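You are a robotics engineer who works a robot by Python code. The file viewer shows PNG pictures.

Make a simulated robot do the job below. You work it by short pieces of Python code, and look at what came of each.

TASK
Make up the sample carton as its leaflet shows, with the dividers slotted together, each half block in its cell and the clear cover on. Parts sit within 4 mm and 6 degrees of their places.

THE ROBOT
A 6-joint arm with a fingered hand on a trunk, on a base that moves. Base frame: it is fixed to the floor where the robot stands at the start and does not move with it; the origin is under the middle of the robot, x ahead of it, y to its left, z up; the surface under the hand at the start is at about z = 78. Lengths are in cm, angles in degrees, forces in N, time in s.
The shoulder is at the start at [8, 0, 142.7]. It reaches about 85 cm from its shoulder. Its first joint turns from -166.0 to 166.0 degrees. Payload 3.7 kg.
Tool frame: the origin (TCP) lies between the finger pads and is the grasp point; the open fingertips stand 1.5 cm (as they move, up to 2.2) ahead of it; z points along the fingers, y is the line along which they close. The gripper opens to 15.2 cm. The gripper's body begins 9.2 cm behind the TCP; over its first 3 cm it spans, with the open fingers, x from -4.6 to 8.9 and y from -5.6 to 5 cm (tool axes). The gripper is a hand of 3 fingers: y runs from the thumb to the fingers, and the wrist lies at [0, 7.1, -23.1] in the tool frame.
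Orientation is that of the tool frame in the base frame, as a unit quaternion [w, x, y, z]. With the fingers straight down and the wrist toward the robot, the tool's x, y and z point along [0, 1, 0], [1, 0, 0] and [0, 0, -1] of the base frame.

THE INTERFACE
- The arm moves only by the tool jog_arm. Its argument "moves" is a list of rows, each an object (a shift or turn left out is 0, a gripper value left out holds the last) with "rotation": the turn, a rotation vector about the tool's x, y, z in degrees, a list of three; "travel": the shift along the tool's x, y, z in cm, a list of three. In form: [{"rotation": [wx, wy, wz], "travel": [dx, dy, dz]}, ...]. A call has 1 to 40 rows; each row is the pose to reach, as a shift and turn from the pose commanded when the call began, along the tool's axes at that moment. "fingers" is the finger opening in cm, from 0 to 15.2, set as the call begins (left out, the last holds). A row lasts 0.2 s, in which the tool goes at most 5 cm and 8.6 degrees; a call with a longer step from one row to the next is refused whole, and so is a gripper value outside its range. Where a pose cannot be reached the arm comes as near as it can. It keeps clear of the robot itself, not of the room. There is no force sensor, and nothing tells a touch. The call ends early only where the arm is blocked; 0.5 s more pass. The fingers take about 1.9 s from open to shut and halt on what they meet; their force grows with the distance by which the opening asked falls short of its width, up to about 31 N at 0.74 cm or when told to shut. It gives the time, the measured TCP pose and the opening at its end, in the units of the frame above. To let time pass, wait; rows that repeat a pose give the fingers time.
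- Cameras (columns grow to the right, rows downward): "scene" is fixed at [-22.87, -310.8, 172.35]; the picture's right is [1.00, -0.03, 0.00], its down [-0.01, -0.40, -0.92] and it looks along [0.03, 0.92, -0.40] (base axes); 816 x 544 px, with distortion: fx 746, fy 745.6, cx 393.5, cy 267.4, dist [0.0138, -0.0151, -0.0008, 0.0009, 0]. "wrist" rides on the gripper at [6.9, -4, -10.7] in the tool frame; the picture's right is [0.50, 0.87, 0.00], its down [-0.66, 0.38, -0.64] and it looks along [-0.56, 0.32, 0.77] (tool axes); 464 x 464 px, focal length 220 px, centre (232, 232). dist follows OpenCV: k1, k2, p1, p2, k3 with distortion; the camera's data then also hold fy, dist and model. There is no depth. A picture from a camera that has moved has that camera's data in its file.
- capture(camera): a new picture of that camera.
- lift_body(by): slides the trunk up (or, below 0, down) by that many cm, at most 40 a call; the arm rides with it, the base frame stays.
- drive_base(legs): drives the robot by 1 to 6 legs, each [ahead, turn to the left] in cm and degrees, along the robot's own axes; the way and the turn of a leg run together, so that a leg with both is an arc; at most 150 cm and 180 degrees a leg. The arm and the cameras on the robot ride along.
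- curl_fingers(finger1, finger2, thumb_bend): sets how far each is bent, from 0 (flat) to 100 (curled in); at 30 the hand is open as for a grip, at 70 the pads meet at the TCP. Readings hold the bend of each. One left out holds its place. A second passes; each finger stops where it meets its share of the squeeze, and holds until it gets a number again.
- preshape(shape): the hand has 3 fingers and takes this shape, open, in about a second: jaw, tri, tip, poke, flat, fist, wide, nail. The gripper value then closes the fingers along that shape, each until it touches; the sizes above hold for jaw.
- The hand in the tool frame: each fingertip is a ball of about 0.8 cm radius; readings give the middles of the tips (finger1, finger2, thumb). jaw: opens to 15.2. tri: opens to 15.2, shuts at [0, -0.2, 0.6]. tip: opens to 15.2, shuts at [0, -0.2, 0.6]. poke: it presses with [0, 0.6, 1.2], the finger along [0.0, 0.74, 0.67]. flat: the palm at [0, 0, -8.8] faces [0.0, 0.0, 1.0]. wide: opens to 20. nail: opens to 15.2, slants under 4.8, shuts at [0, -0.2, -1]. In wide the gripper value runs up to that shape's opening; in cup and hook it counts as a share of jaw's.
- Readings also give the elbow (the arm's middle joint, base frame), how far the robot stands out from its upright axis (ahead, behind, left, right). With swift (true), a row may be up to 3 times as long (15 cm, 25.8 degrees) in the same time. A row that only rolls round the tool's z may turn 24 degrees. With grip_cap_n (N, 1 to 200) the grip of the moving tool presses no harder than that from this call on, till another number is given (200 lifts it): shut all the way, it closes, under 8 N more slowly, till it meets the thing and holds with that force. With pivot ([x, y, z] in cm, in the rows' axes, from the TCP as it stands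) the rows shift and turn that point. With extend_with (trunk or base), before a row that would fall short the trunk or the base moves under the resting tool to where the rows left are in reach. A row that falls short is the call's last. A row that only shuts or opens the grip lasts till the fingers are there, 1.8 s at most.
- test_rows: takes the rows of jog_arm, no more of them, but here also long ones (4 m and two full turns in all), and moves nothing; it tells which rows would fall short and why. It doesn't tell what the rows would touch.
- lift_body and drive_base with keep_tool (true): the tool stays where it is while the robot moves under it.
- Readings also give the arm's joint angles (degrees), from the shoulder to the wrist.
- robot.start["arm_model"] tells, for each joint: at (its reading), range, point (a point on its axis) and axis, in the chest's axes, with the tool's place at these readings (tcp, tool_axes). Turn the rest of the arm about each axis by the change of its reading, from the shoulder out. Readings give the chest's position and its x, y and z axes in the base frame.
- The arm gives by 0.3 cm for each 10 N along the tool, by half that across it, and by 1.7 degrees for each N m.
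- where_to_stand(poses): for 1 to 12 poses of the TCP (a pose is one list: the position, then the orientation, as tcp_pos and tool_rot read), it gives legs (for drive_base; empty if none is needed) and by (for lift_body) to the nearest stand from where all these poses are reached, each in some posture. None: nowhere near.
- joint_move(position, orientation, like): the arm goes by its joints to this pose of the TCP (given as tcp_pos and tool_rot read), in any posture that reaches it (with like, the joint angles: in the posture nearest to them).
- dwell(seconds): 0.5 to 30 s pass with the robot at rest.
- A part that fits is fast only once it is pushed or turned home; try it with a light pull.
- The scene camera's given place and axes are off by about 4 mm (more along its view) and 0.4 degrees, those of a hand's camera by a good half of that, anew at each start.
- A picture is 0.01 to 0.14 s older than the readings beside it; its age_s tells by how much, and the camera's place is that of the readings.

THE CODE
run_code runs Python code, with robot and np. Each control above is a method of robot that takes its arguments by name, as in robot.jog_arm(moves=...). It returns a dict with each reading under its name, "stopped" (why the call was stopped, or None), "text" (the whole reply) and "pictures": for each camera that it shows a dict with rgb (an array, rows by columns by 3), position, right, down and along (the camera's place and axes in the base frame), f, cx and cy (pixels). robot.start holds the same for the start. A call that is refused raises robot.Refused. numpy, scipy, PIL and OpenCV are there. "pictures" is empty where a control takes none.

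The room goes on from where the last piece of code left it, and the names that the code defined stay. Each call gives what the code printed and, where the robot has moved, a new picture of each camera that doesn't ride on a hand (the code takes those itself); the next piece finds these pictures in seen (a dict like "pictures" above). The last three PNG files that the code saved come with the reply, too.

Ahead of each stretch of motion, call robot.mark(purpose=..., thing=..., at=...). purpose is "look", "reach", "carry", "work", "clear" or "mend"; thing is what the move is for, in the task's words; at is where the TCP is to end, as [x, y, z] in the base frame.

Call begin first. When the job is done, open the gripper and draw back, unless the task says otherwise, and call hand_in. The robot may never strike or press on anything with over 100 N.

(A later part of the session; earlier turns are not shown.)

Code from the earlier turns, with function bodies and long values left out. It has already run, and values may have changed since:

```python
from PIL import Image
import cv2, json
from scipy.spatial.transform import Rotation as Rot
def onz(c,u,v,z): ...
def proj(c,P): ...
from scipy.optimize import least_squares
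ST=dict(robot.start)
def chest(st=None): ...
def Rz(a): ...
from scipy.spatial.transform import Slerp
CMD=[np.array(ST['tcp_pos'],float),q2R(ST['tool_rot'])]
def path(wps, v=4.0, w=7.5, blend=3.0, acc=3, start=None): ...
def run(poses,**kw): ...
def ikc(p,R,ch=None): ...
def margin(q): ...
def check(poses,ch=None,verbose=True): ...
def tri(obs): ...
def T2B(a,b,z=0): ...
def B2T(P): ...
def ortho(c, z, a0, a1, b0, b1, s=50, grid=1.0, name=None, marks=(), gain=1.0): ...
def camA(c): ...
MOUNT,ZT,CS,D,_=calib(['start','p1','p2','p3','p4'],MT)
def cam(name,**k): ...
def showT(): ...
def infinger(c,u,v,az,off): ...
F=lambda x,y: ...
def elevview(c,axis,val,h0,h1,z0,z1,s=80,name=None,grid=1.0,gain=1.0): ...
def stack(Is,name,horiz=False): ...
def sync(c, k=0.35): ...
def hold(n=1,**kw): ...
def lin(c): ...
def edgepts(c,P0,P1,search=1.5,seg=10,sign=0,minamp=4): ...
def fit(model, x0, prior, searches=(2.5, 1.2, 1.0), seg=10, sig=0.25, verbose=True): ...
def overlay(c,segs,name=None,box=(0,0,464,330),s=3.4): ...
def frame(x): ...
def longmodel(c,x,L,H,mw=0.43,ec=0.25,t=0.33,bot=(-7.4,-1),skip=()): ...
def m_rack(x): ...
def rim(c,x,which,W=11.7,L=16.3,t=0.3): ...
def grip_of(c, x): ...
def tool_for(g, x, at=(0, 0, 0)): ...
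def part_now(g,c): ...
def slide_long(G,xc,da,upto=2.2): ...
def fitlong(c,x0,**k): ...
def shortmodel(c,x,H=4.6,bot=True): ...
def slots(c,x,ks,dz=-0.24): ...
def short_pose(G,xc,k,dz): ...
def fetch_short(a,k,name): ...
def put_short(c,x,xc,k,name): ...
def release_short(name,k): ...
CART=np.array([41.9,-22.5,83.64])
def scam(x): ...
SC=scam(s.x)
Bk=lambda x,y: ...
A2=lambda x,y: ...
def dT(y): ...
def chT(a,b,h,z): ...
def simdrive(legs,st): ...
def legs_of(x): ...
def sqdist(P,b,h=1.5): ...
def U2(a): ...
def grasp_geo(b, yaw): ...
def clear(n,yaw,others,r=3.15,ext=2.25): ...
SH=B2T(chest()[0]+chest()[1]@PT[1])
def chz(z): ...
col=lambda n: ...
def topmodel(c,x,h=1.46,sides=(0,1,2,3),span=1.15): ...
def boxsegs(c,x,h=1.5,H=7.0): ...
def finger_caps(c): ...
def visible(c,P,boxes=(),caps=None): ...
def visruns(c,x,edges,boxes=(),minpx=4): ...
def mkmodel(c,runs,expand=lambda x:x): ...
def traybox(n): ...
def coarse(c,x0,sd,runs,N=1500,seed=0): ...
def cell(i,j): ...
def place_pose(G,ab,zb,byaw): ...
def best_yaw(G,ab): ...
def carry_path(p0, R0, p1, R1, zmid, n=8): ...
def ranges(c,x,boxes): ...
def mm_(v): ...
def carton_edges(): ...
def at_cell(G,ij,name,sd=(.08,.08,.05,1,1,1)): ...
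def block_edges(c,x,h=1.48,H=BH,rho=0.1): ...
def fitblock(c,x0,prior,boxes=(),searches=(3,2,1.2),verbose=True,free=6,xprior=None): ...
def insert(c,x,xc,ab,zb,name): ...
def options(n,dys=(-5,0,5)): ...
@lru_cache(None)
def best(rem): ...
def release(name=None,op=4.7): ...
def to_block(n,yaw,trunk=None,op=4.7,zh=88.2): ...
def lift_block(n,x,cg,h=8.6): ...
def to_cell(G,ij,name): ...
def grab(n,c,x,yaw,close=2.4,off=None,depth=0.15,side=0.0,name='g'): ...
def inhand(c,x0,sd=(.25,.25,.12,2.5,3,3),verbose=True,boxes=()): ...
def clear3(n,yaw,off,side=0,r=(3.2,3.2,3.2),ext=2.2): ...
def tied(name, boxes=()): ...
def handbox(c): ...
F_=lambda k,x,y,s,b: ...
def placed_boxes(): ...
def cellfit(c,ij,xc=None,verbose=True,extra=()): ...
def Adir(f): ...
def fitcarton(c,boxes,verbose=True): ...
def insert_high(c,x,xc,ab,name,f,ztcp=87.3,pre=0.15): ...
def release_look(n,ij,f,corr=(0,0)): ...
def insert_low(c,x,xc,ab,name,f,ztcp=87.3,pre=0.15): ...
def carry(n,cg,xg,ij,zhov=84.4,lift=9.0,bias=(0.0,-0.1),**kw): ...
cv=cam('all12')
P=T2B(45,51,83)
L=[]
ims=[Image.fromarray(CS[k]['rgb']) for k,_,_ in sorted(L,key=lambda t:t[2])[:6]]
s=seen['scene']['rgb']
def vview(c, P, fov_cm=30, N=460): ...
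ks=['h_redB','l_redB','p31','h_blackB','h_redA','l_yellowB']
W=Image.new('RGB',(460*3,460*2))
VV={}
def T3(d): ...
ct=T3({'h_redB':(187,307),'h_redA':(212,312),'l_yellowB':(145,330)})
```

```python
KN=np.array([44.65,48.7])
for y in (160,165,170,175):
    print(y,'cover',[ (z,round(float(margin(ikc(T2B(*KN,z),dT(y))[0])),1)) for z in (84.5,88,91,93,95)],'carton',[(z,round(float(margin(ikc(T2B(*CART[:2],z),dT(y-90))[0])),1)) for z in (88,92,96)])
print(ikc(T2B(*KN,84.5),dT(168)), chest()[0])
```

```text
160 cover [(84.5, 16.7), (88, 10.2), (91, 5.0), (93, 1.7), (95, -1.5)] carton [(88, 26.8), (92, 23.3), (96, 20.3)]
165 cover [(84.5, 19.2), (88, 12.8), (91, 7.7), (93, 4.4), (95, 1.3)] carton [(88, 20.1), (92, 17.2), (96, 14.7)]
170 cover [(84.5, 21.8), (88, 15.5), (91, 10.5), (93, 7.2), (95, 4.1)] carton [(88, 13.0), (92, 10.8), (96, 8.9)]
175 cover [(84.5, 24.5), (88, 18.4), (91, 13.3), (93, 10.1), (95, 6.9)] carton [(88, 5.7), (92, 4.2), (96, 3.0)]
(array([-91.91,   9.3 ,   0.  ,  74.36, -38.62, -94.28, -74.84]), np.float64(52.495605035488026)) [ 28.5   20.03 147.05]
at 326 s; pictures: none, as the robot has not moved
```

```python
sync(cv,0.5)
robot.mark(purpose='reach',thing='clear cover',at=list(T2B(*KN,84.5)))
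def swing(p0,R0,p1,R1,zf,n=14,bulge=0.0):
    a0=B2T(p0)-SH; a1=B2T(p1)-SH; r0,r1=np.hypot(*a0[:2]),np.hypot(*a1[:2]); t0,t1=[np.degrees(np.arctan2(a[1],a[0])) for a in (a0,a1)]
    sl=Slerp([0,1],Rot.from_matrix([Rz(-t0)@R0,Rz(-t1)@R1])); out=[]
    for s in np.linspace(0,1,n+1)[1:]:
        t=t0+s*(t1-t0); r=r0+s*(r1-r0)+bulge*np.sin(np.pi*s)
        out.append((T2B(*(SH[:2]+r*U2(t)),zf(s,p0[2],p1[2])),Rz(t)@sl(s).as_matrix()))
    return out
wp=swing(CMD[0],CMD[1],T2B(*KN,90.0),dT(169),lambda s,z0,z1:z0+(z1-z0)*s**2)
ps=path(wp,v=4.7,w=8,blend=1.5,acc=3); m,d=check(ps)
PEG=np.array([[37.7,21],[42.3,21],[47,21],[52,21]])
print('peg dist',min(np.hypot(*(B2T(p)[:2]-g)) for p,_ in ps for g in PEG))
assert m>5 and d<60
run(ps)
ch1=cam('h_cover')
Image.fromarray(ch1['rgb']).resize((1392,1392),Image.LANCZOS).save('a.png')
```

```text
n 24 min margin 11.6 at 23 dmax 48.4 end [ -92.    8.    0.   88.  -40. -103.  -84.]
peg dist 20.985376847803334
t 331.4 stop None p [37.02 54.83 89.71] d [ 0.15  0.   -0.29] yaw 177.4 zax [ 0.32 -0.17] dR [-0.17 -0.32 -0.19] open 4.71 q [-92.0, 7.8, 0.0, 87.7, -40.2, -103.2, -83.2] elb [34.82, 29.3, 113.95]
at 331 s; pictures: scene, a.png
```

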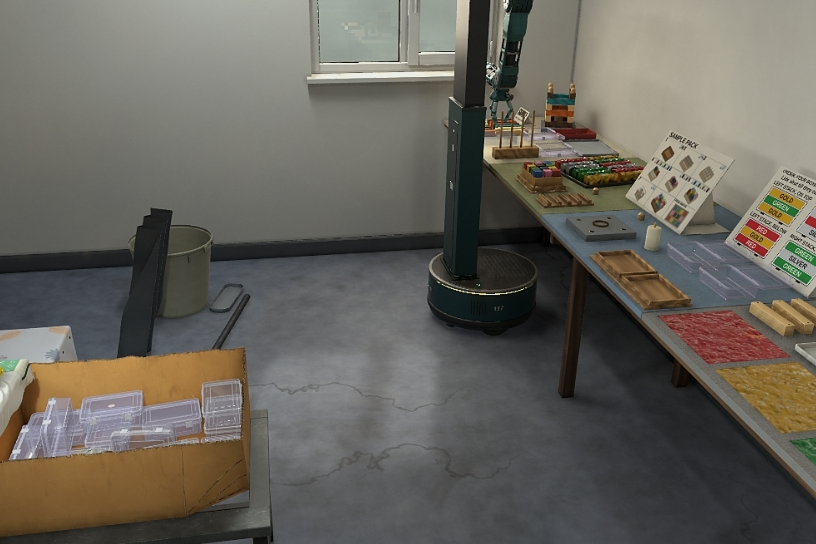

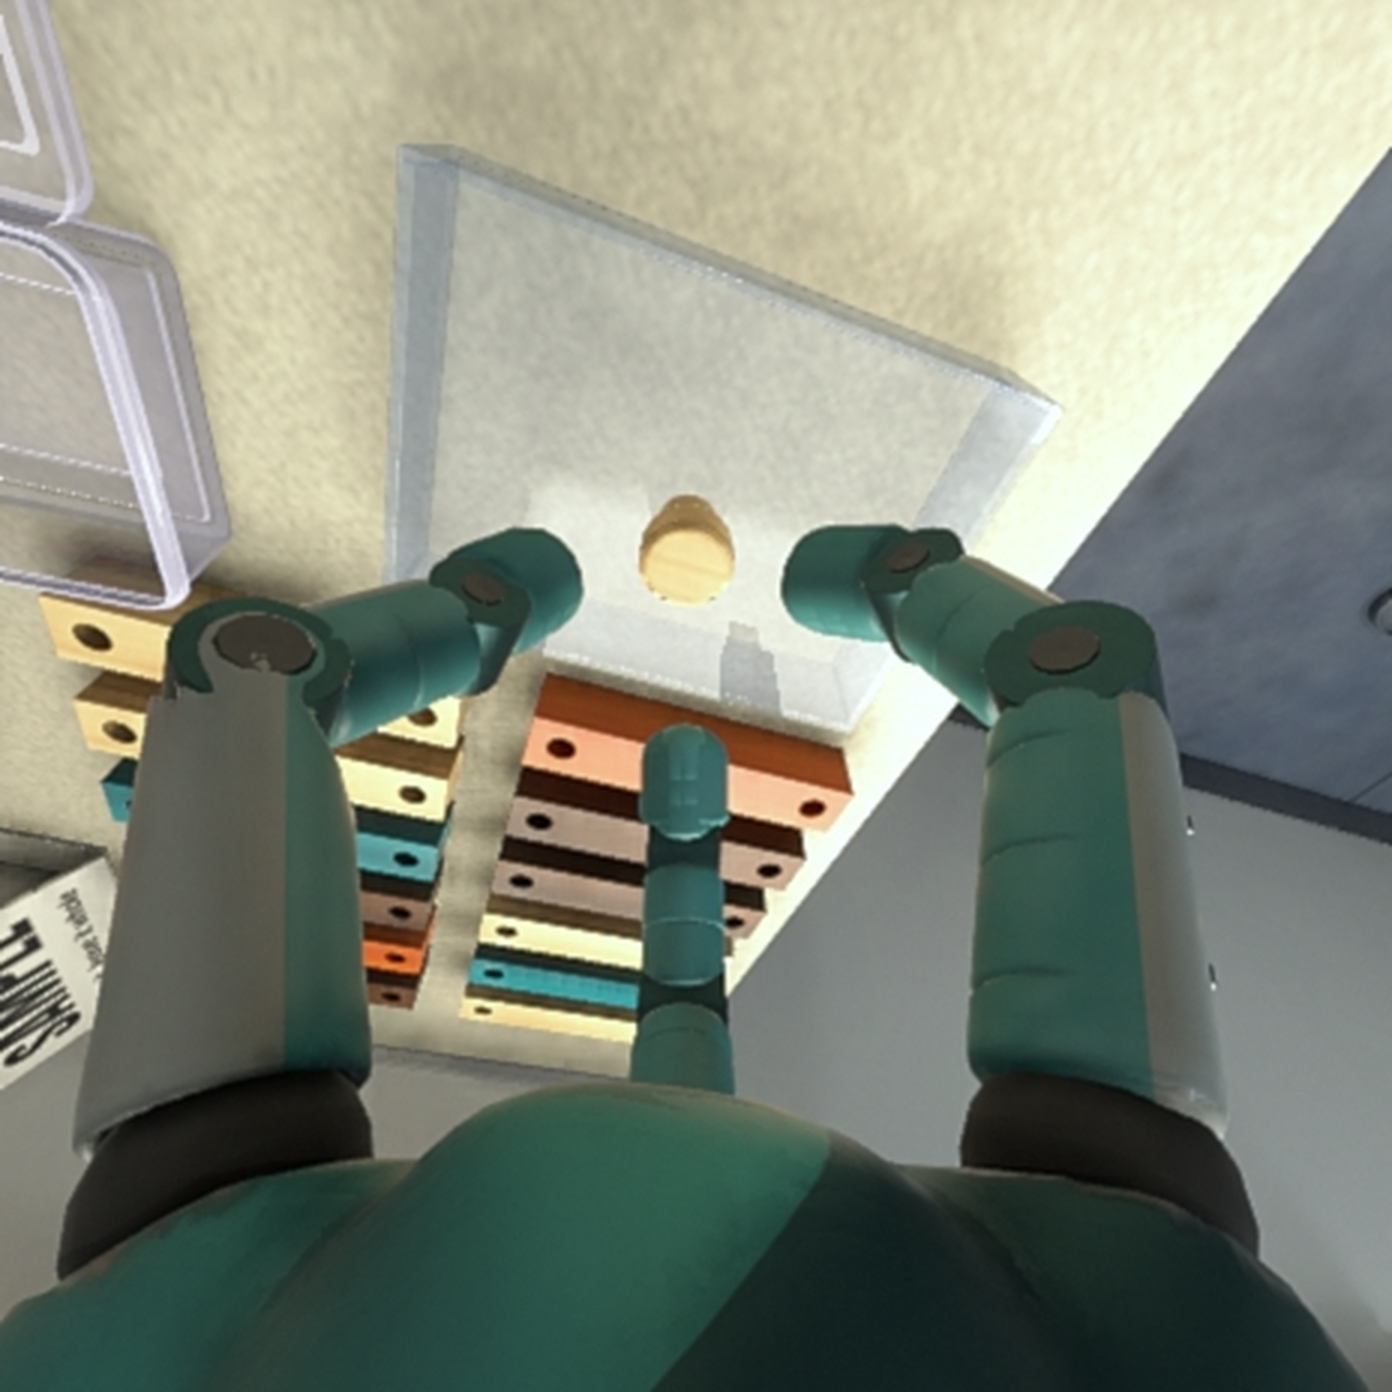

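```python
ortho(ch1,81.9,34,55,40,57,s=60,name='a.png',gain=0.95)
ortho(ch1,77.85,34,55,40,57,s=60,name='b.png',gain=0.95)
```

```text
at 331 s; pictures: a.png, b.png
```

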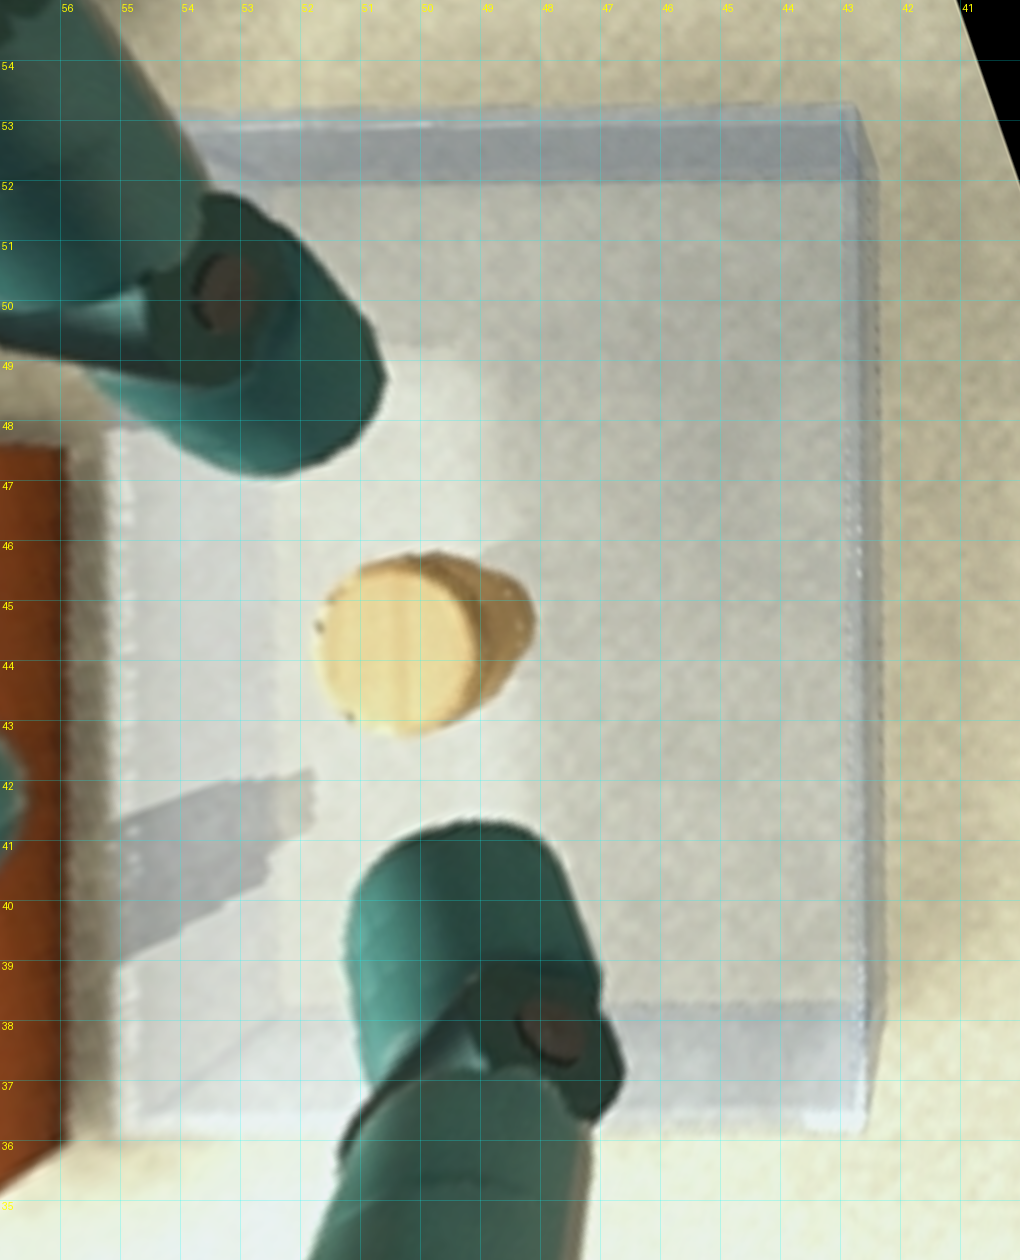

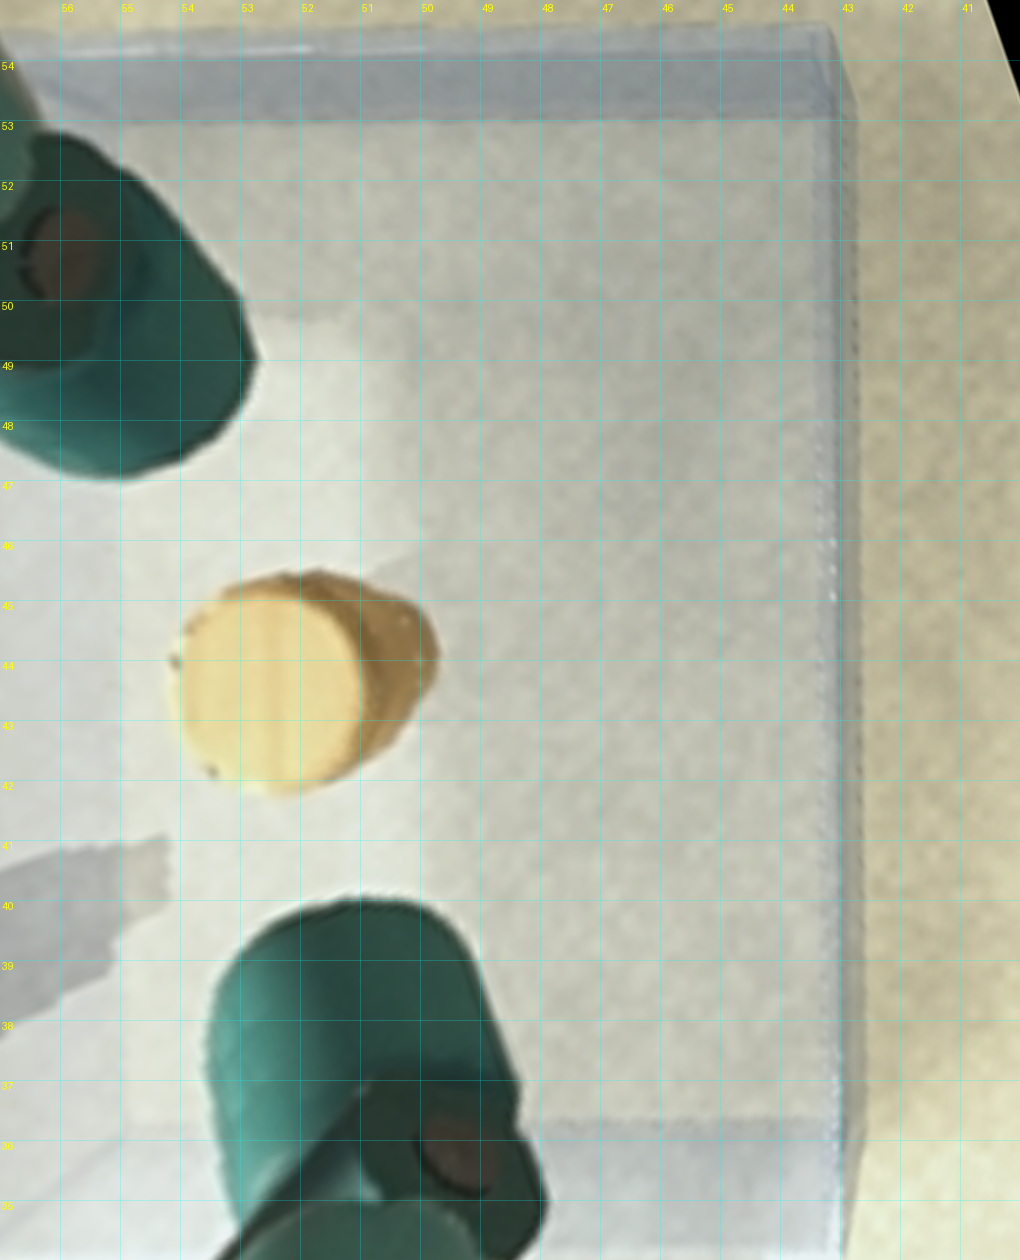

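```python
CL,CW,CH,CT=8.56,6.25,4.05,0.22
def cover_edges(CL=CL,CW=CW,CH=CH,CT=CT):
    return [((-CL+.6,-CW,-CH),(CL-.6,-CW,-CH),None),
            ((CL,-CW+.5,0),(CL,CW-.5,0),None),((-CL,-CW+.5,0),(-CL,CW-.5,0),None),
            ((CL-CT,-CW+1.2,-CH),(CL-CT,CW-.5,-CH),None),((-CL+CT,-CW+1.2,-CH),(-CL+CT,CW-.5,-CH),None),
            ((-CL+.5,CW,0),(CL-.5,CW,0),None)]
x0=np.array([44.68,48.9,81.9,0.45,0,0])
runs=visruns(ch1,x0,cover_edges(),[(np.r_[44.68,48.9,84.85,0,0,0],1.3,3.0)])
m=mkmodel(ch1,runs,lambda x:np.r_[x,0,0])
xk=fit(m,x0[:4],[.3,.3,.05,1],searches=(2,1.2,1.0))
overlay(ch1,m(xk),'b.png',box=(110,30,370,260),s=5)
KN=xk[:2].copy()
assert np.abs(KN-x0[:2]).max()<0.2
sync(ch1,0.5); yawK=169+xk[3]
ps=path([(T2B(*KN,86.5),dT(yawK)),(T2B(*KN,84.4),dT(yawK))],v=1.5,blend=0.8); check(ps)
run(ps)
run([ps[-1]]*4,fingers=1.6,grip_cap_n=18)
showT(); print(ST['fingertips'])
cg=cam('g_cover')
xg0=np.r_[xk,0,0]
overlay(cg,mkmodel(cg,visruns(cg,xg0,cover_edges()))(xg0),'a.png',box=(40,0,440,330),s=3.5)
```

```text
x [44.65 48.88 81.96  0.57] 
sd [0.01 0.   0.02 0.05] 
res [(18, 0.04), (12, 0.18), (4, -0.02), (2, 0.7), (10, -0.5), (4, 0.33), (9, -0.23)]
n 6 min margin 12.7 at 0 dmax 52.5 end [-92.   9.   0.  74. -39. -93. -76.]
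t 333.0 stop None p [36.82 55.2  84.28] d [-0.02  0.19 -0.12] yaw 177.7 zax [ 0.24 -0.09] dR [-0.08 -0.24 -0.44] open 4.71 q [-92.1, 9.8, 0.0, 73.1, -39.0, -93.2, -75.3] elb [35.04, 30.49, 114.11]
t 334.6 stop None p [36.84 55.19 84.26] d [-0.    0.18 -0.14] yaw 177.7 zax [ 0.24 -0.09] dR [-0.08 -0.24 -0.44] open 2.41 q [-92.1, 9.8, 0.0, 73.1, -39.0, -93.2, -75.3] elb [35.04, 30.49, 114.11]
T meas [44.68 49.06 84.26] cmd [44.65 48.88 84.4 ] tips [[43.41, 47.66, 83.75], [44.07, 50.75, 83.79], [46.38, 48.69, 83.81]] bend [65.0, 65.0, 64.0]
[[1.61, 0.98, 0.51], [-1.54, 0.92, 0.46], [0.04, -1.74, 0.46]]
at 335 s; pictures: scene, b.png, a.png
```

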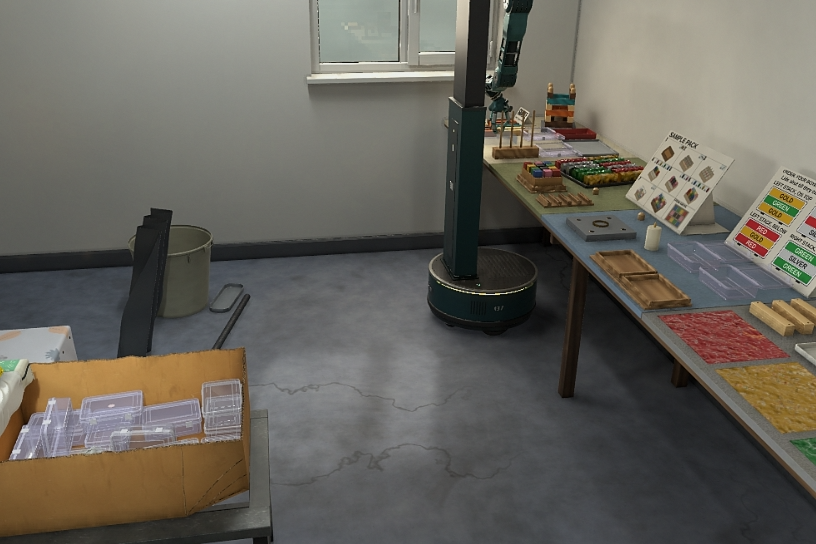

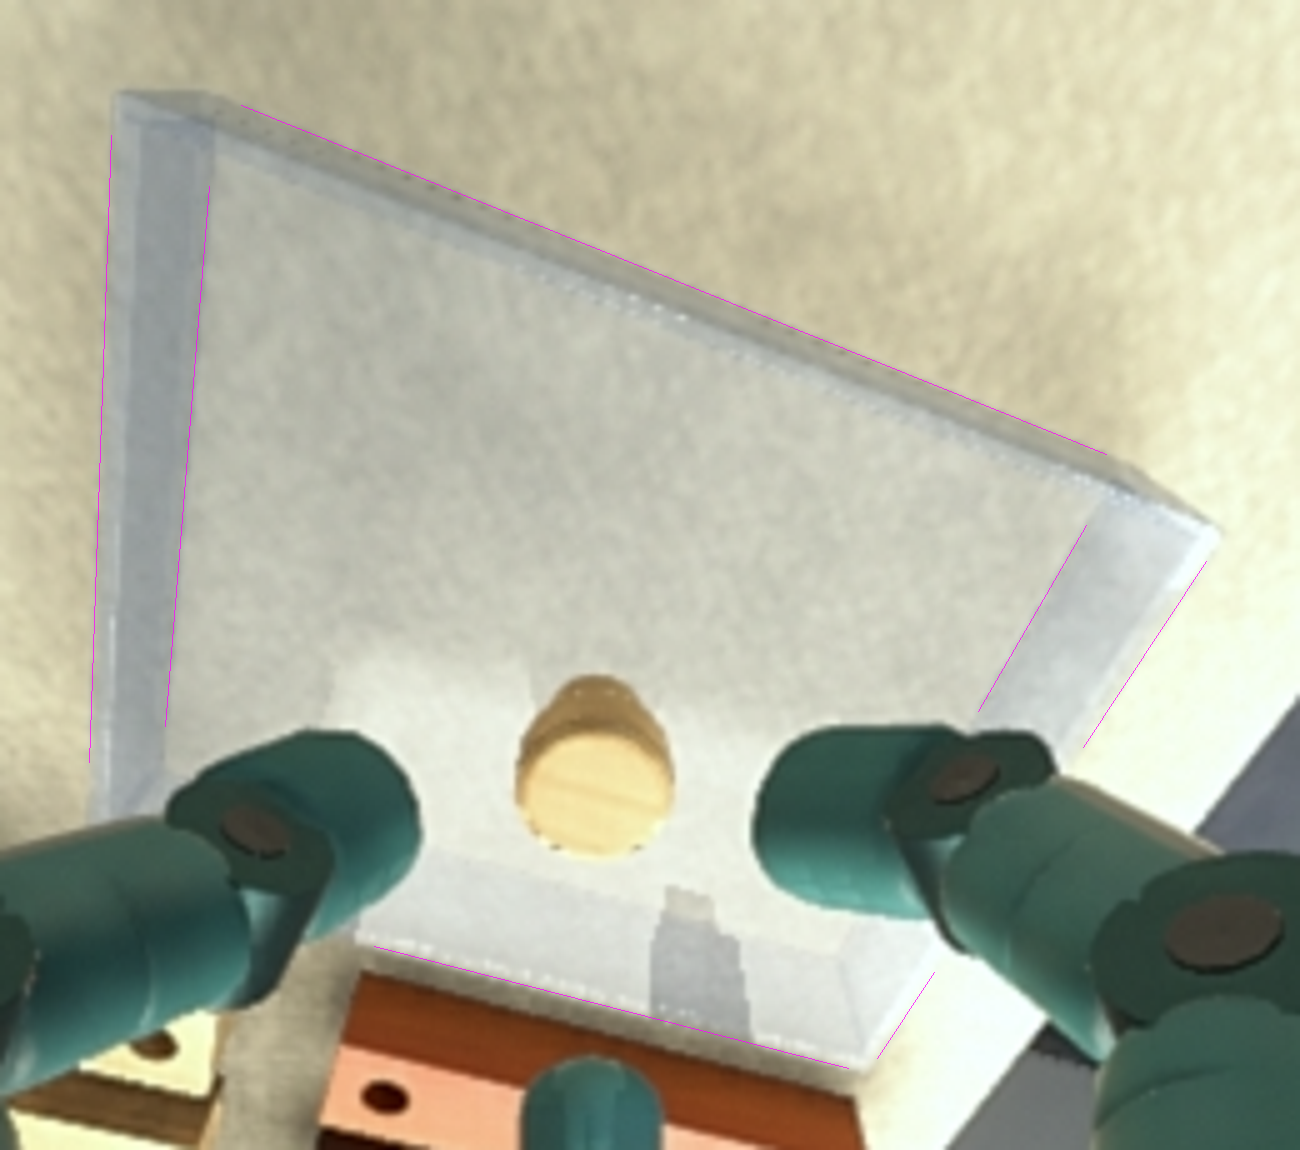

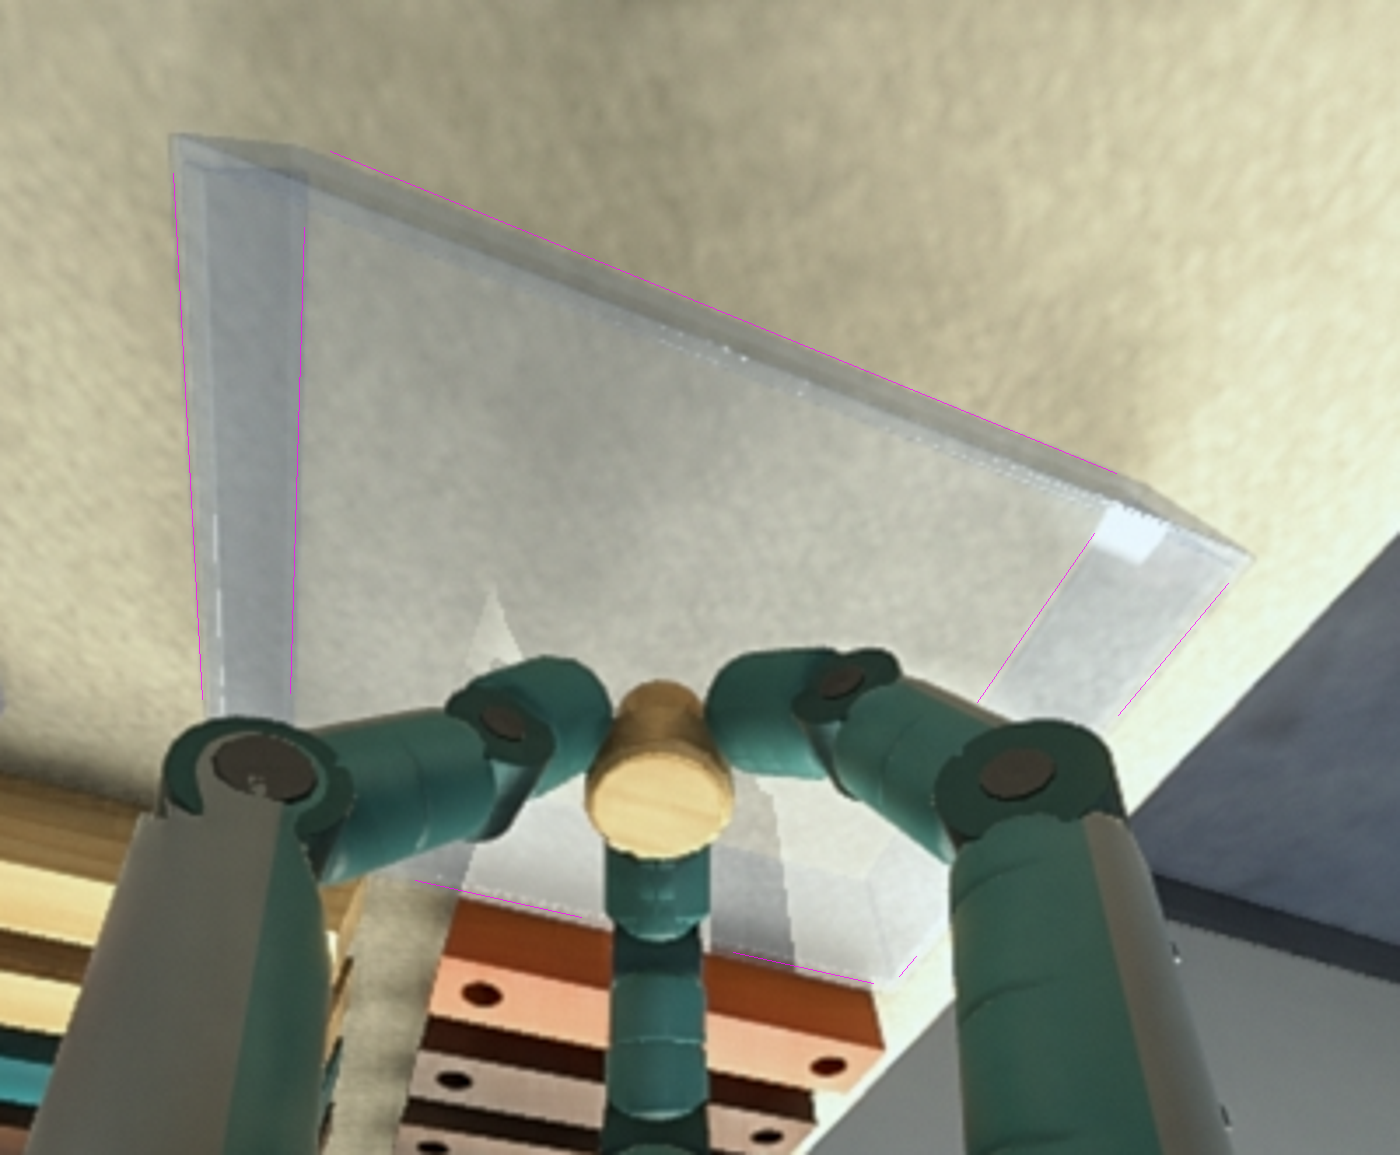

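```python
KNOB=[(np.r_[44.68,48.9,84.85,0,0,0],1.3,3.0)]
r1=visruns(ch1,np.r_[xk,0,0],cover_edges(),KNOB); r2=visruns(cg,np.r_[xk,0,0],cover_edges(),KNOB)
def mm(x):
    # two poses, shared dimensions
    out=[]
    for c_,rr,xx_ in ((ch1,r1,np.r_[x[:4],0,0]),(cg,r2,np.r_[x[4:8],0,0])):
        F,R=frame(xx_)
        def sc(P):
            P=np.array(P); 
            if abs(abs(P[0])-CL)<1e-3: P[0]=np.sign(P[0])*x[8]
            elif abs(abs(P[0])-(CL-CT))<1e-3: P[0]=np.sign(P[0])*(x[8]-x[11])
            if abs(abs(P[1])-CW)<1e-3: P[1]=np.sign(P[1])*x[9]
            if P[2]<-1: P[2]=-x[10]
            return P
        out+=[(c_,F(*sc(A)),F(*sc(B)),None) for A,B,_ in rr]
    return out
xx2=fit(mm,np.r_[xk,xk,CL,CW,CH,CT],[.2,.2,.1,1,.2,.2,.1,1,.1,.1,.1,.1],searches=(2,1.2,1.0))
CL,CW,CH,CT=[float(v) for v in xx2[8:]]
CE=cover_edges(CL,CW,CH,CT)
xg=np.r_[xx2[4:8],0,0]
GC=grip_of(cg,xg); print(GC[0],Rot.from_matrix(GC[1]).as_euler('ZYX',degrees=True))
sync(cg,0.5)
def cover_pose(G,ab,zbot,yaw=-90.0): return tool_for(G,np.r_[ab,zbot+CH,yaw,0,0])
P1=cover_pose(GC,CART[:2],86.8); P2=cover_pose(GC,CART[:2],88.6)
robot.mark(purpose='carry',thing='clear cover',at=list(cover_pose(GC,CART[:2],82.0)[0]))
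pl=CMD[0]+[0,0,7.0]
wp=[(pl,CMD[1])]+swing(pl,CMD[1],*P2,lambda s,z0,z1:z0+(z1-z0)*min(1,s*2.5)+0.6*np.sin(np.pi*s))+[P1]
ps=path(wp,v=3.8,w=7,blend=1.0,acc=4); m_,d=check(ps)
print('peg dist',min(np.hypot(*(B2T(p)[:2]-g)) for p,_ in ps for g in PEG))
for p,R in ps: print(B2T(p).round(1),end=' ')
```

```text
x [44.66 48.91 81.92  0.55 44.58 48.93 82.09  0.95  8.59  6.29  3.94  0.34] 
sd [0.01 0.04 0.09 0.05 0.01 0.04 0.06 0.03 0.04 0.03 0.05 0.02] 
res [(18, -0.01), (12, -0.13), (4, -0.03), (2, 0.65), (10, 0.15), (4, -0.18), (9, 0.02), (24, 0.01), (15, 0.09), (4, 0.16), (1, 0.61), (13, -0.21), (5, -0.1), (4, -0.61), (4, 0.12)]
[0.08 0.01 2.18] [-101.73   -0.17 -179.75]
n 33 min margin 10.4 at 3 dmax 52.0 end [  83.    3.    0.  101.  -14.  -66. -159.]
peg dist 21.282783588994636
[44.7 48.9 85.2] [44.7 48.9 87.1] [44.7 48.9 89.9] [47.3 48.4 91.6] [51.  47.5 92. ] [54.5 46.1 92.4] [57.8 44.5 92.7] [60.9 42.4 93.1] [63.9 40.1 93.5] [66.4 37.3 93.9] [68.8 34.4 94.2] [70.7 31.2 94.6] [72.4 27.9 94.9] [73.6 24.3 95.1] [74.6 20.7 95.3] [75.  16.9 95.3] [75.2 13.2 95.3] [74.8  9.4 95.3] [74.2  5.7 95.3] [73.   2.1 95.3] [71.7 -1.4 95.3] [69.8 -4.7 95.2] [67.8 -7.8 95.2] [ 65.3 -10.6  95.1] [ 62.7 -13.4  95.1] [ 59.7 -15.6  95. ] [ 56.6 -17.8  95. ] [ 53.2 -19.3  94.9] [ 49.7 -20.8  94.9] [ 46.1 -21.7  94.8] [ 43.3 -22.3  94.7] [ 41.9 -22.6  93.9] [ 41.9 -22.6  92.9]
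at 335 s; pictures: none, as the robot has not moved
```

```python
run(ps); print(ST['fingertips'])
cc=cam('c_cover'); xp=part_now(GC,cc); print(xp)
segs=mkmodel(cc,visruns(cc,xp,CE))(xp)
overlay(cc,segs,'a.png',box=(40,0,440,330),s=3.5)
overlay(cc,[],'b.png',box=(40,0,440,330),s=3.5)
```

```text
t 341.7 stop None p [ 45.17 -16.1   92.78] d [ 0.35 -0.04 -0.14] yaw 86.9 zax [-0.35 -0.11] dR [0.13 0.16 0.03] open 2.35 q [82.2, 3.1, 0.0, 100.4, -14.2, -65.8, -158.8] elb [37.9, 16.46, 113.36]
[[1.61, 0.98, 0.51], [-1.54, 0.92, 0.46], [0.04, -1.74, 0.46]]
[ 42.18 -22.66  90.64 -89.95   0.12  -0.18]
at 342 s; pictures: scene, a.png, b.png
```

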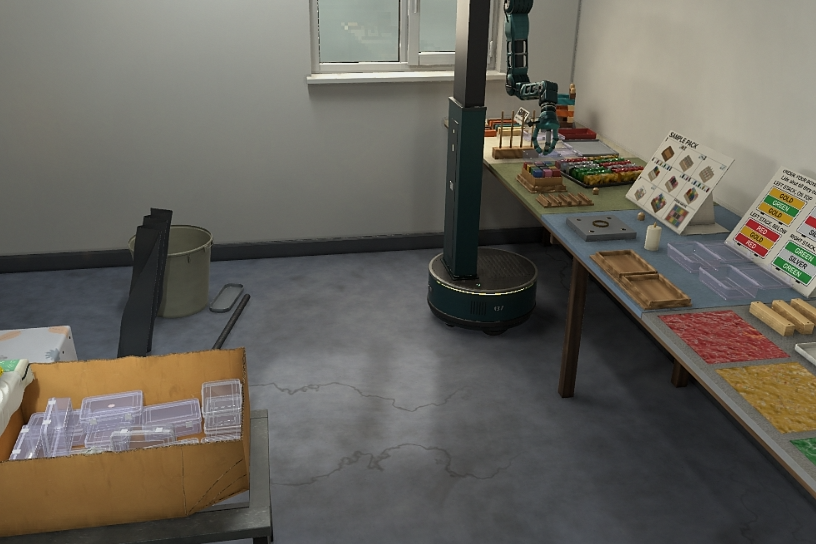

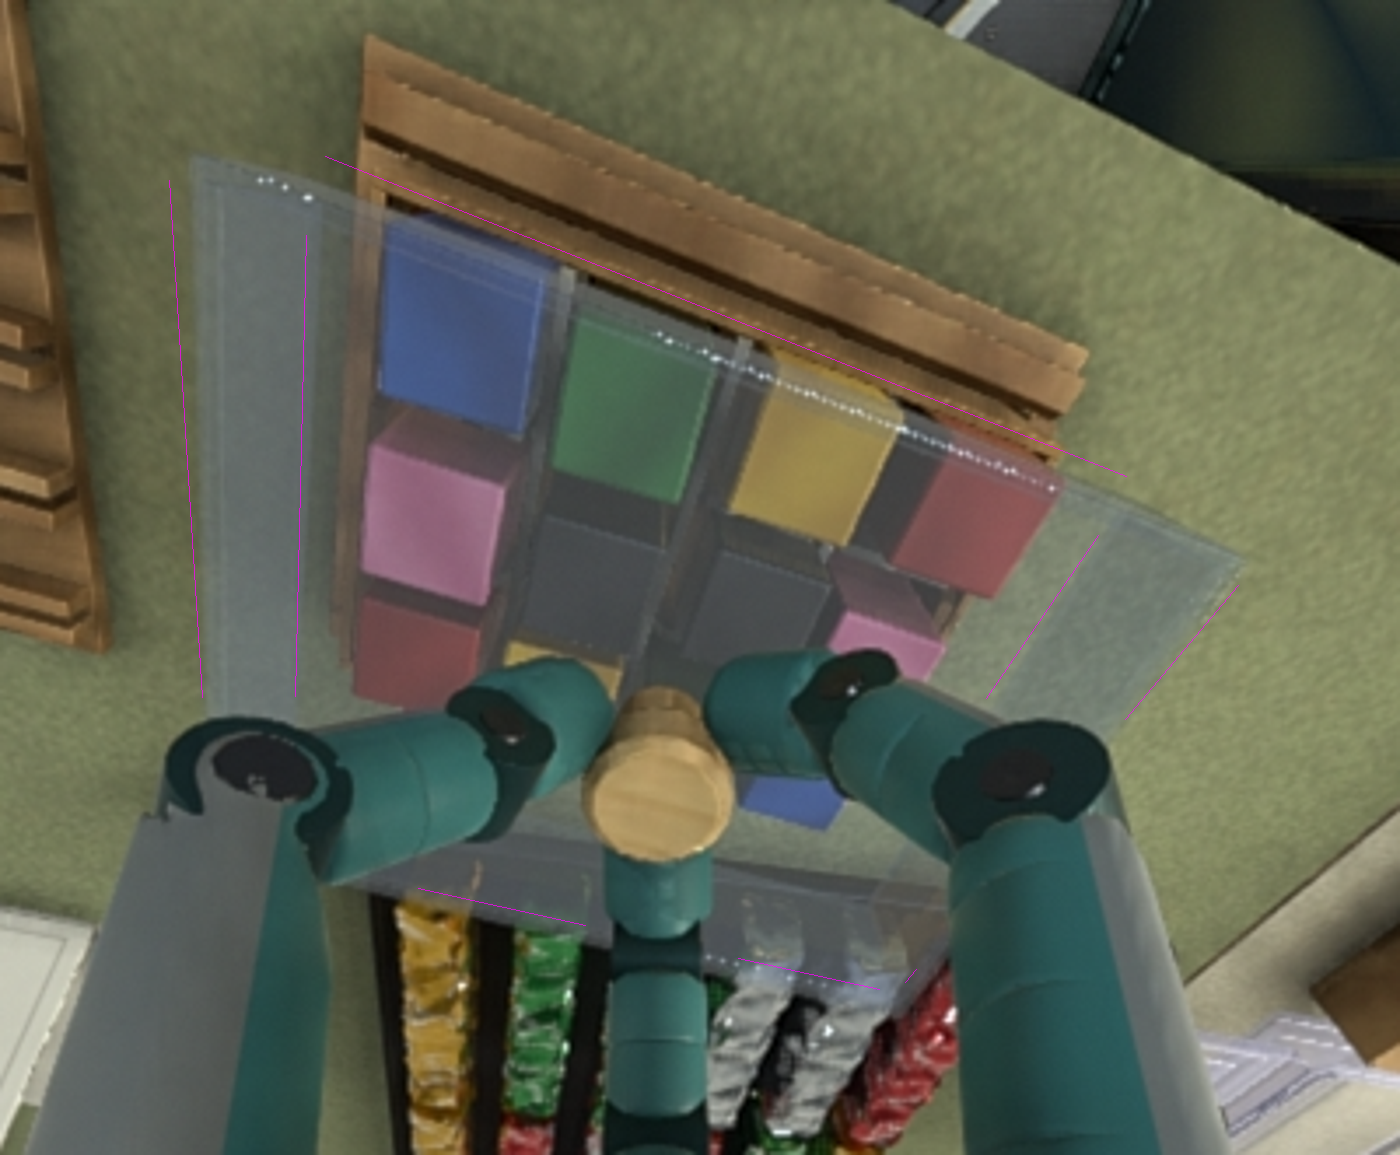

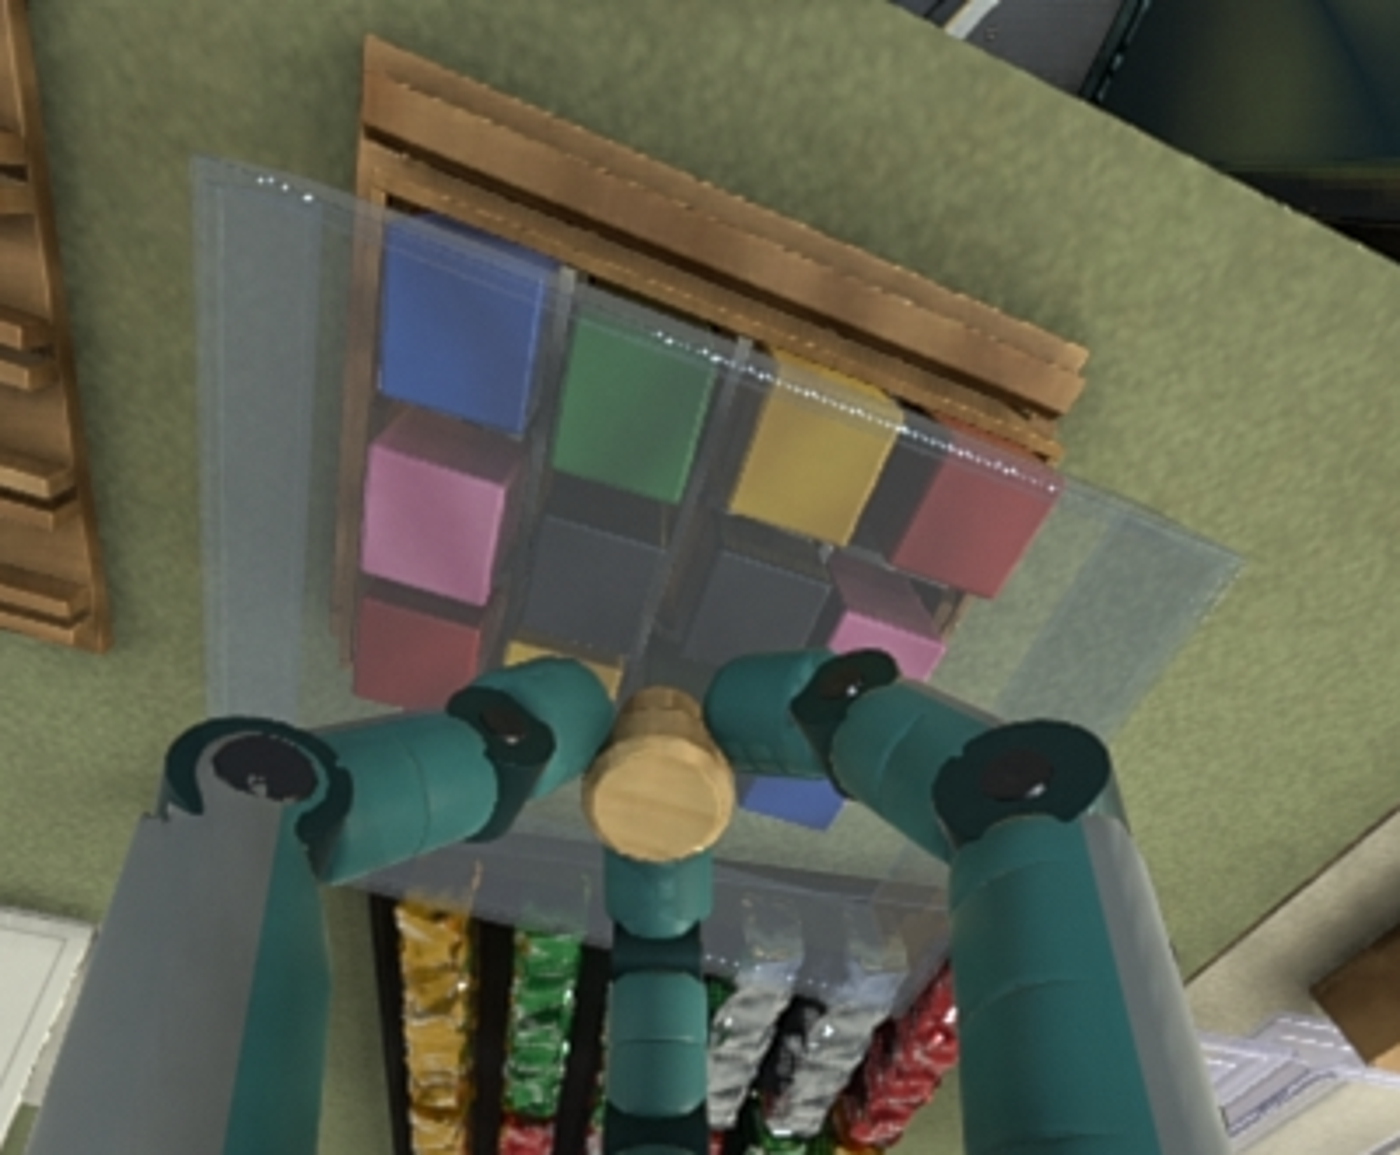

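```python
def px(u,v): return np.array([u,v])/3.5+[40,0]
LN=[((CL,-CW,0),(CL,CW,0),[(190,157),(207,710)]),((-CL,-CW,0),(-CL,CW,0),[(1245,562),(1118,720)]),
    ((CL-CT,-CW,-CH),(CL-CT,CW,-CH),[(322,215),(297,710)]),((-CL+CT,-CW,-CH),(-CL+CT,CW,-CH),[(1115,510),(995,700)]),
    ((-CL,CW,0),(CL,CW,0),[(345,882),(600,942),(720,967)]),((-CL,-CW,0),(CL,-CW,0),[(190,155),(1245,560)])]
def res(x):
    F,R=frame(x); r=[]
    for A,B,pts in LN:
        a,b=proj(cc,[F(*A),F(*B)]); t=(b-a)/np.linalg.norm(b-a); r+=[(px(*p)-a)@[-t[1],t[0]] for p in pts]
    return np.array(r)
s=least_squares(res,xp); x1=s.x; print(x1,s.fun.round(1))
def cover_edges2():
    E=cover_edges(CL,CW,CH,CT)[1:]
    return E
def fitcover(c,x0,extra=(),prior=(.3,.3,.2,1.5,2,2),searches=(1.8,1.2,1.0),verbose=True):
    kb=[(np.r_[B2T(frame(x0)[0](0,0,2.9)),x0[3:]],1.3,3.0)]
    runs=visruns(c,x0,cover_edges2()+list(extra),kb); m=mkmodel(c,runs)
    x=fit(m,x0,prior,searches=searches,verbose=verbose); return x,m(x)
NEAR=[((4,-CW,0),(CL-.3,-CW,0),None),((-CL+.3,-CW,0),(-5.5,-CW,0),None)]
x2,segs=fitcover(cc,x1,NEAR)
F,R=frame(x2); allE=[(cc,F(*A),F(*B),None) for A,B in [((-CL,-CW,-CH),(CL,-CW,-CH)),((-CL+CT,-CW+CT,-CH),(CL-CT,-CW+CT,-CH)),((-CL+CT,CW-CT,-CH),(CL-CT,CW-CT,-CH))]]
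overlay(cc,segs+allE,'a.png',box=(70,20,410,310),s=4.2)
print('knob top',B2T(F(0,0,2.9)),'grip pt',B2T(F(0,0,1.7)),'pred grip pt',B2T(frame(xp)[0](0,0,1.7)))
print('bottom corners',[B2T(F(sx*CL,sy*CW,-CH)).round(2) for sx in (1,-1) for sy in (1,-1)])
xc,s2=fitcarton(cc,[(np.r_[B2T(F(0,0,2.9)),x2[3:]],1.3,3.0)])
overlay(cc,s2,'b.png',box=(110,0,380,260),s=5)
```

```text
[ 42.35 -22.67  90.57 -89.66   1.44   2.87] [-0.3  0.1 -0.1  1.   0.2  0.7 -0.5 -1.1  0.1 -0.2  0.6 -0.2  0.1]
x [ 42.28 -22.54  90.73 -89.95   0.57   3.15] 
sd [0.01 0.02 0.01 0.05 0.16 0.13] 
res [(14, -0.01), (4, 0.41), (12, 0.01), (5, -0.44), None, (2, 0.82), (4, -0.22), (9, 0.07), (4, 0.02)]
knob top [ 42.12 -22.57  93.62] grip pt [ 42.19 -22.56  92.42] pred grip pt [ 42.19 -22.66  92.34]
bottom corners [array([ 48.78, -31.09,  87.05]), array([ 36.23, -31.09,  86.36]), array([ 48.77, -13.91,  87.22]), array([ 36.21, -13.91,  86.53])]
carton [ 41.89 -22.34  83.66  -0.12]
at 342 s; pictures: a.png, b.png
```

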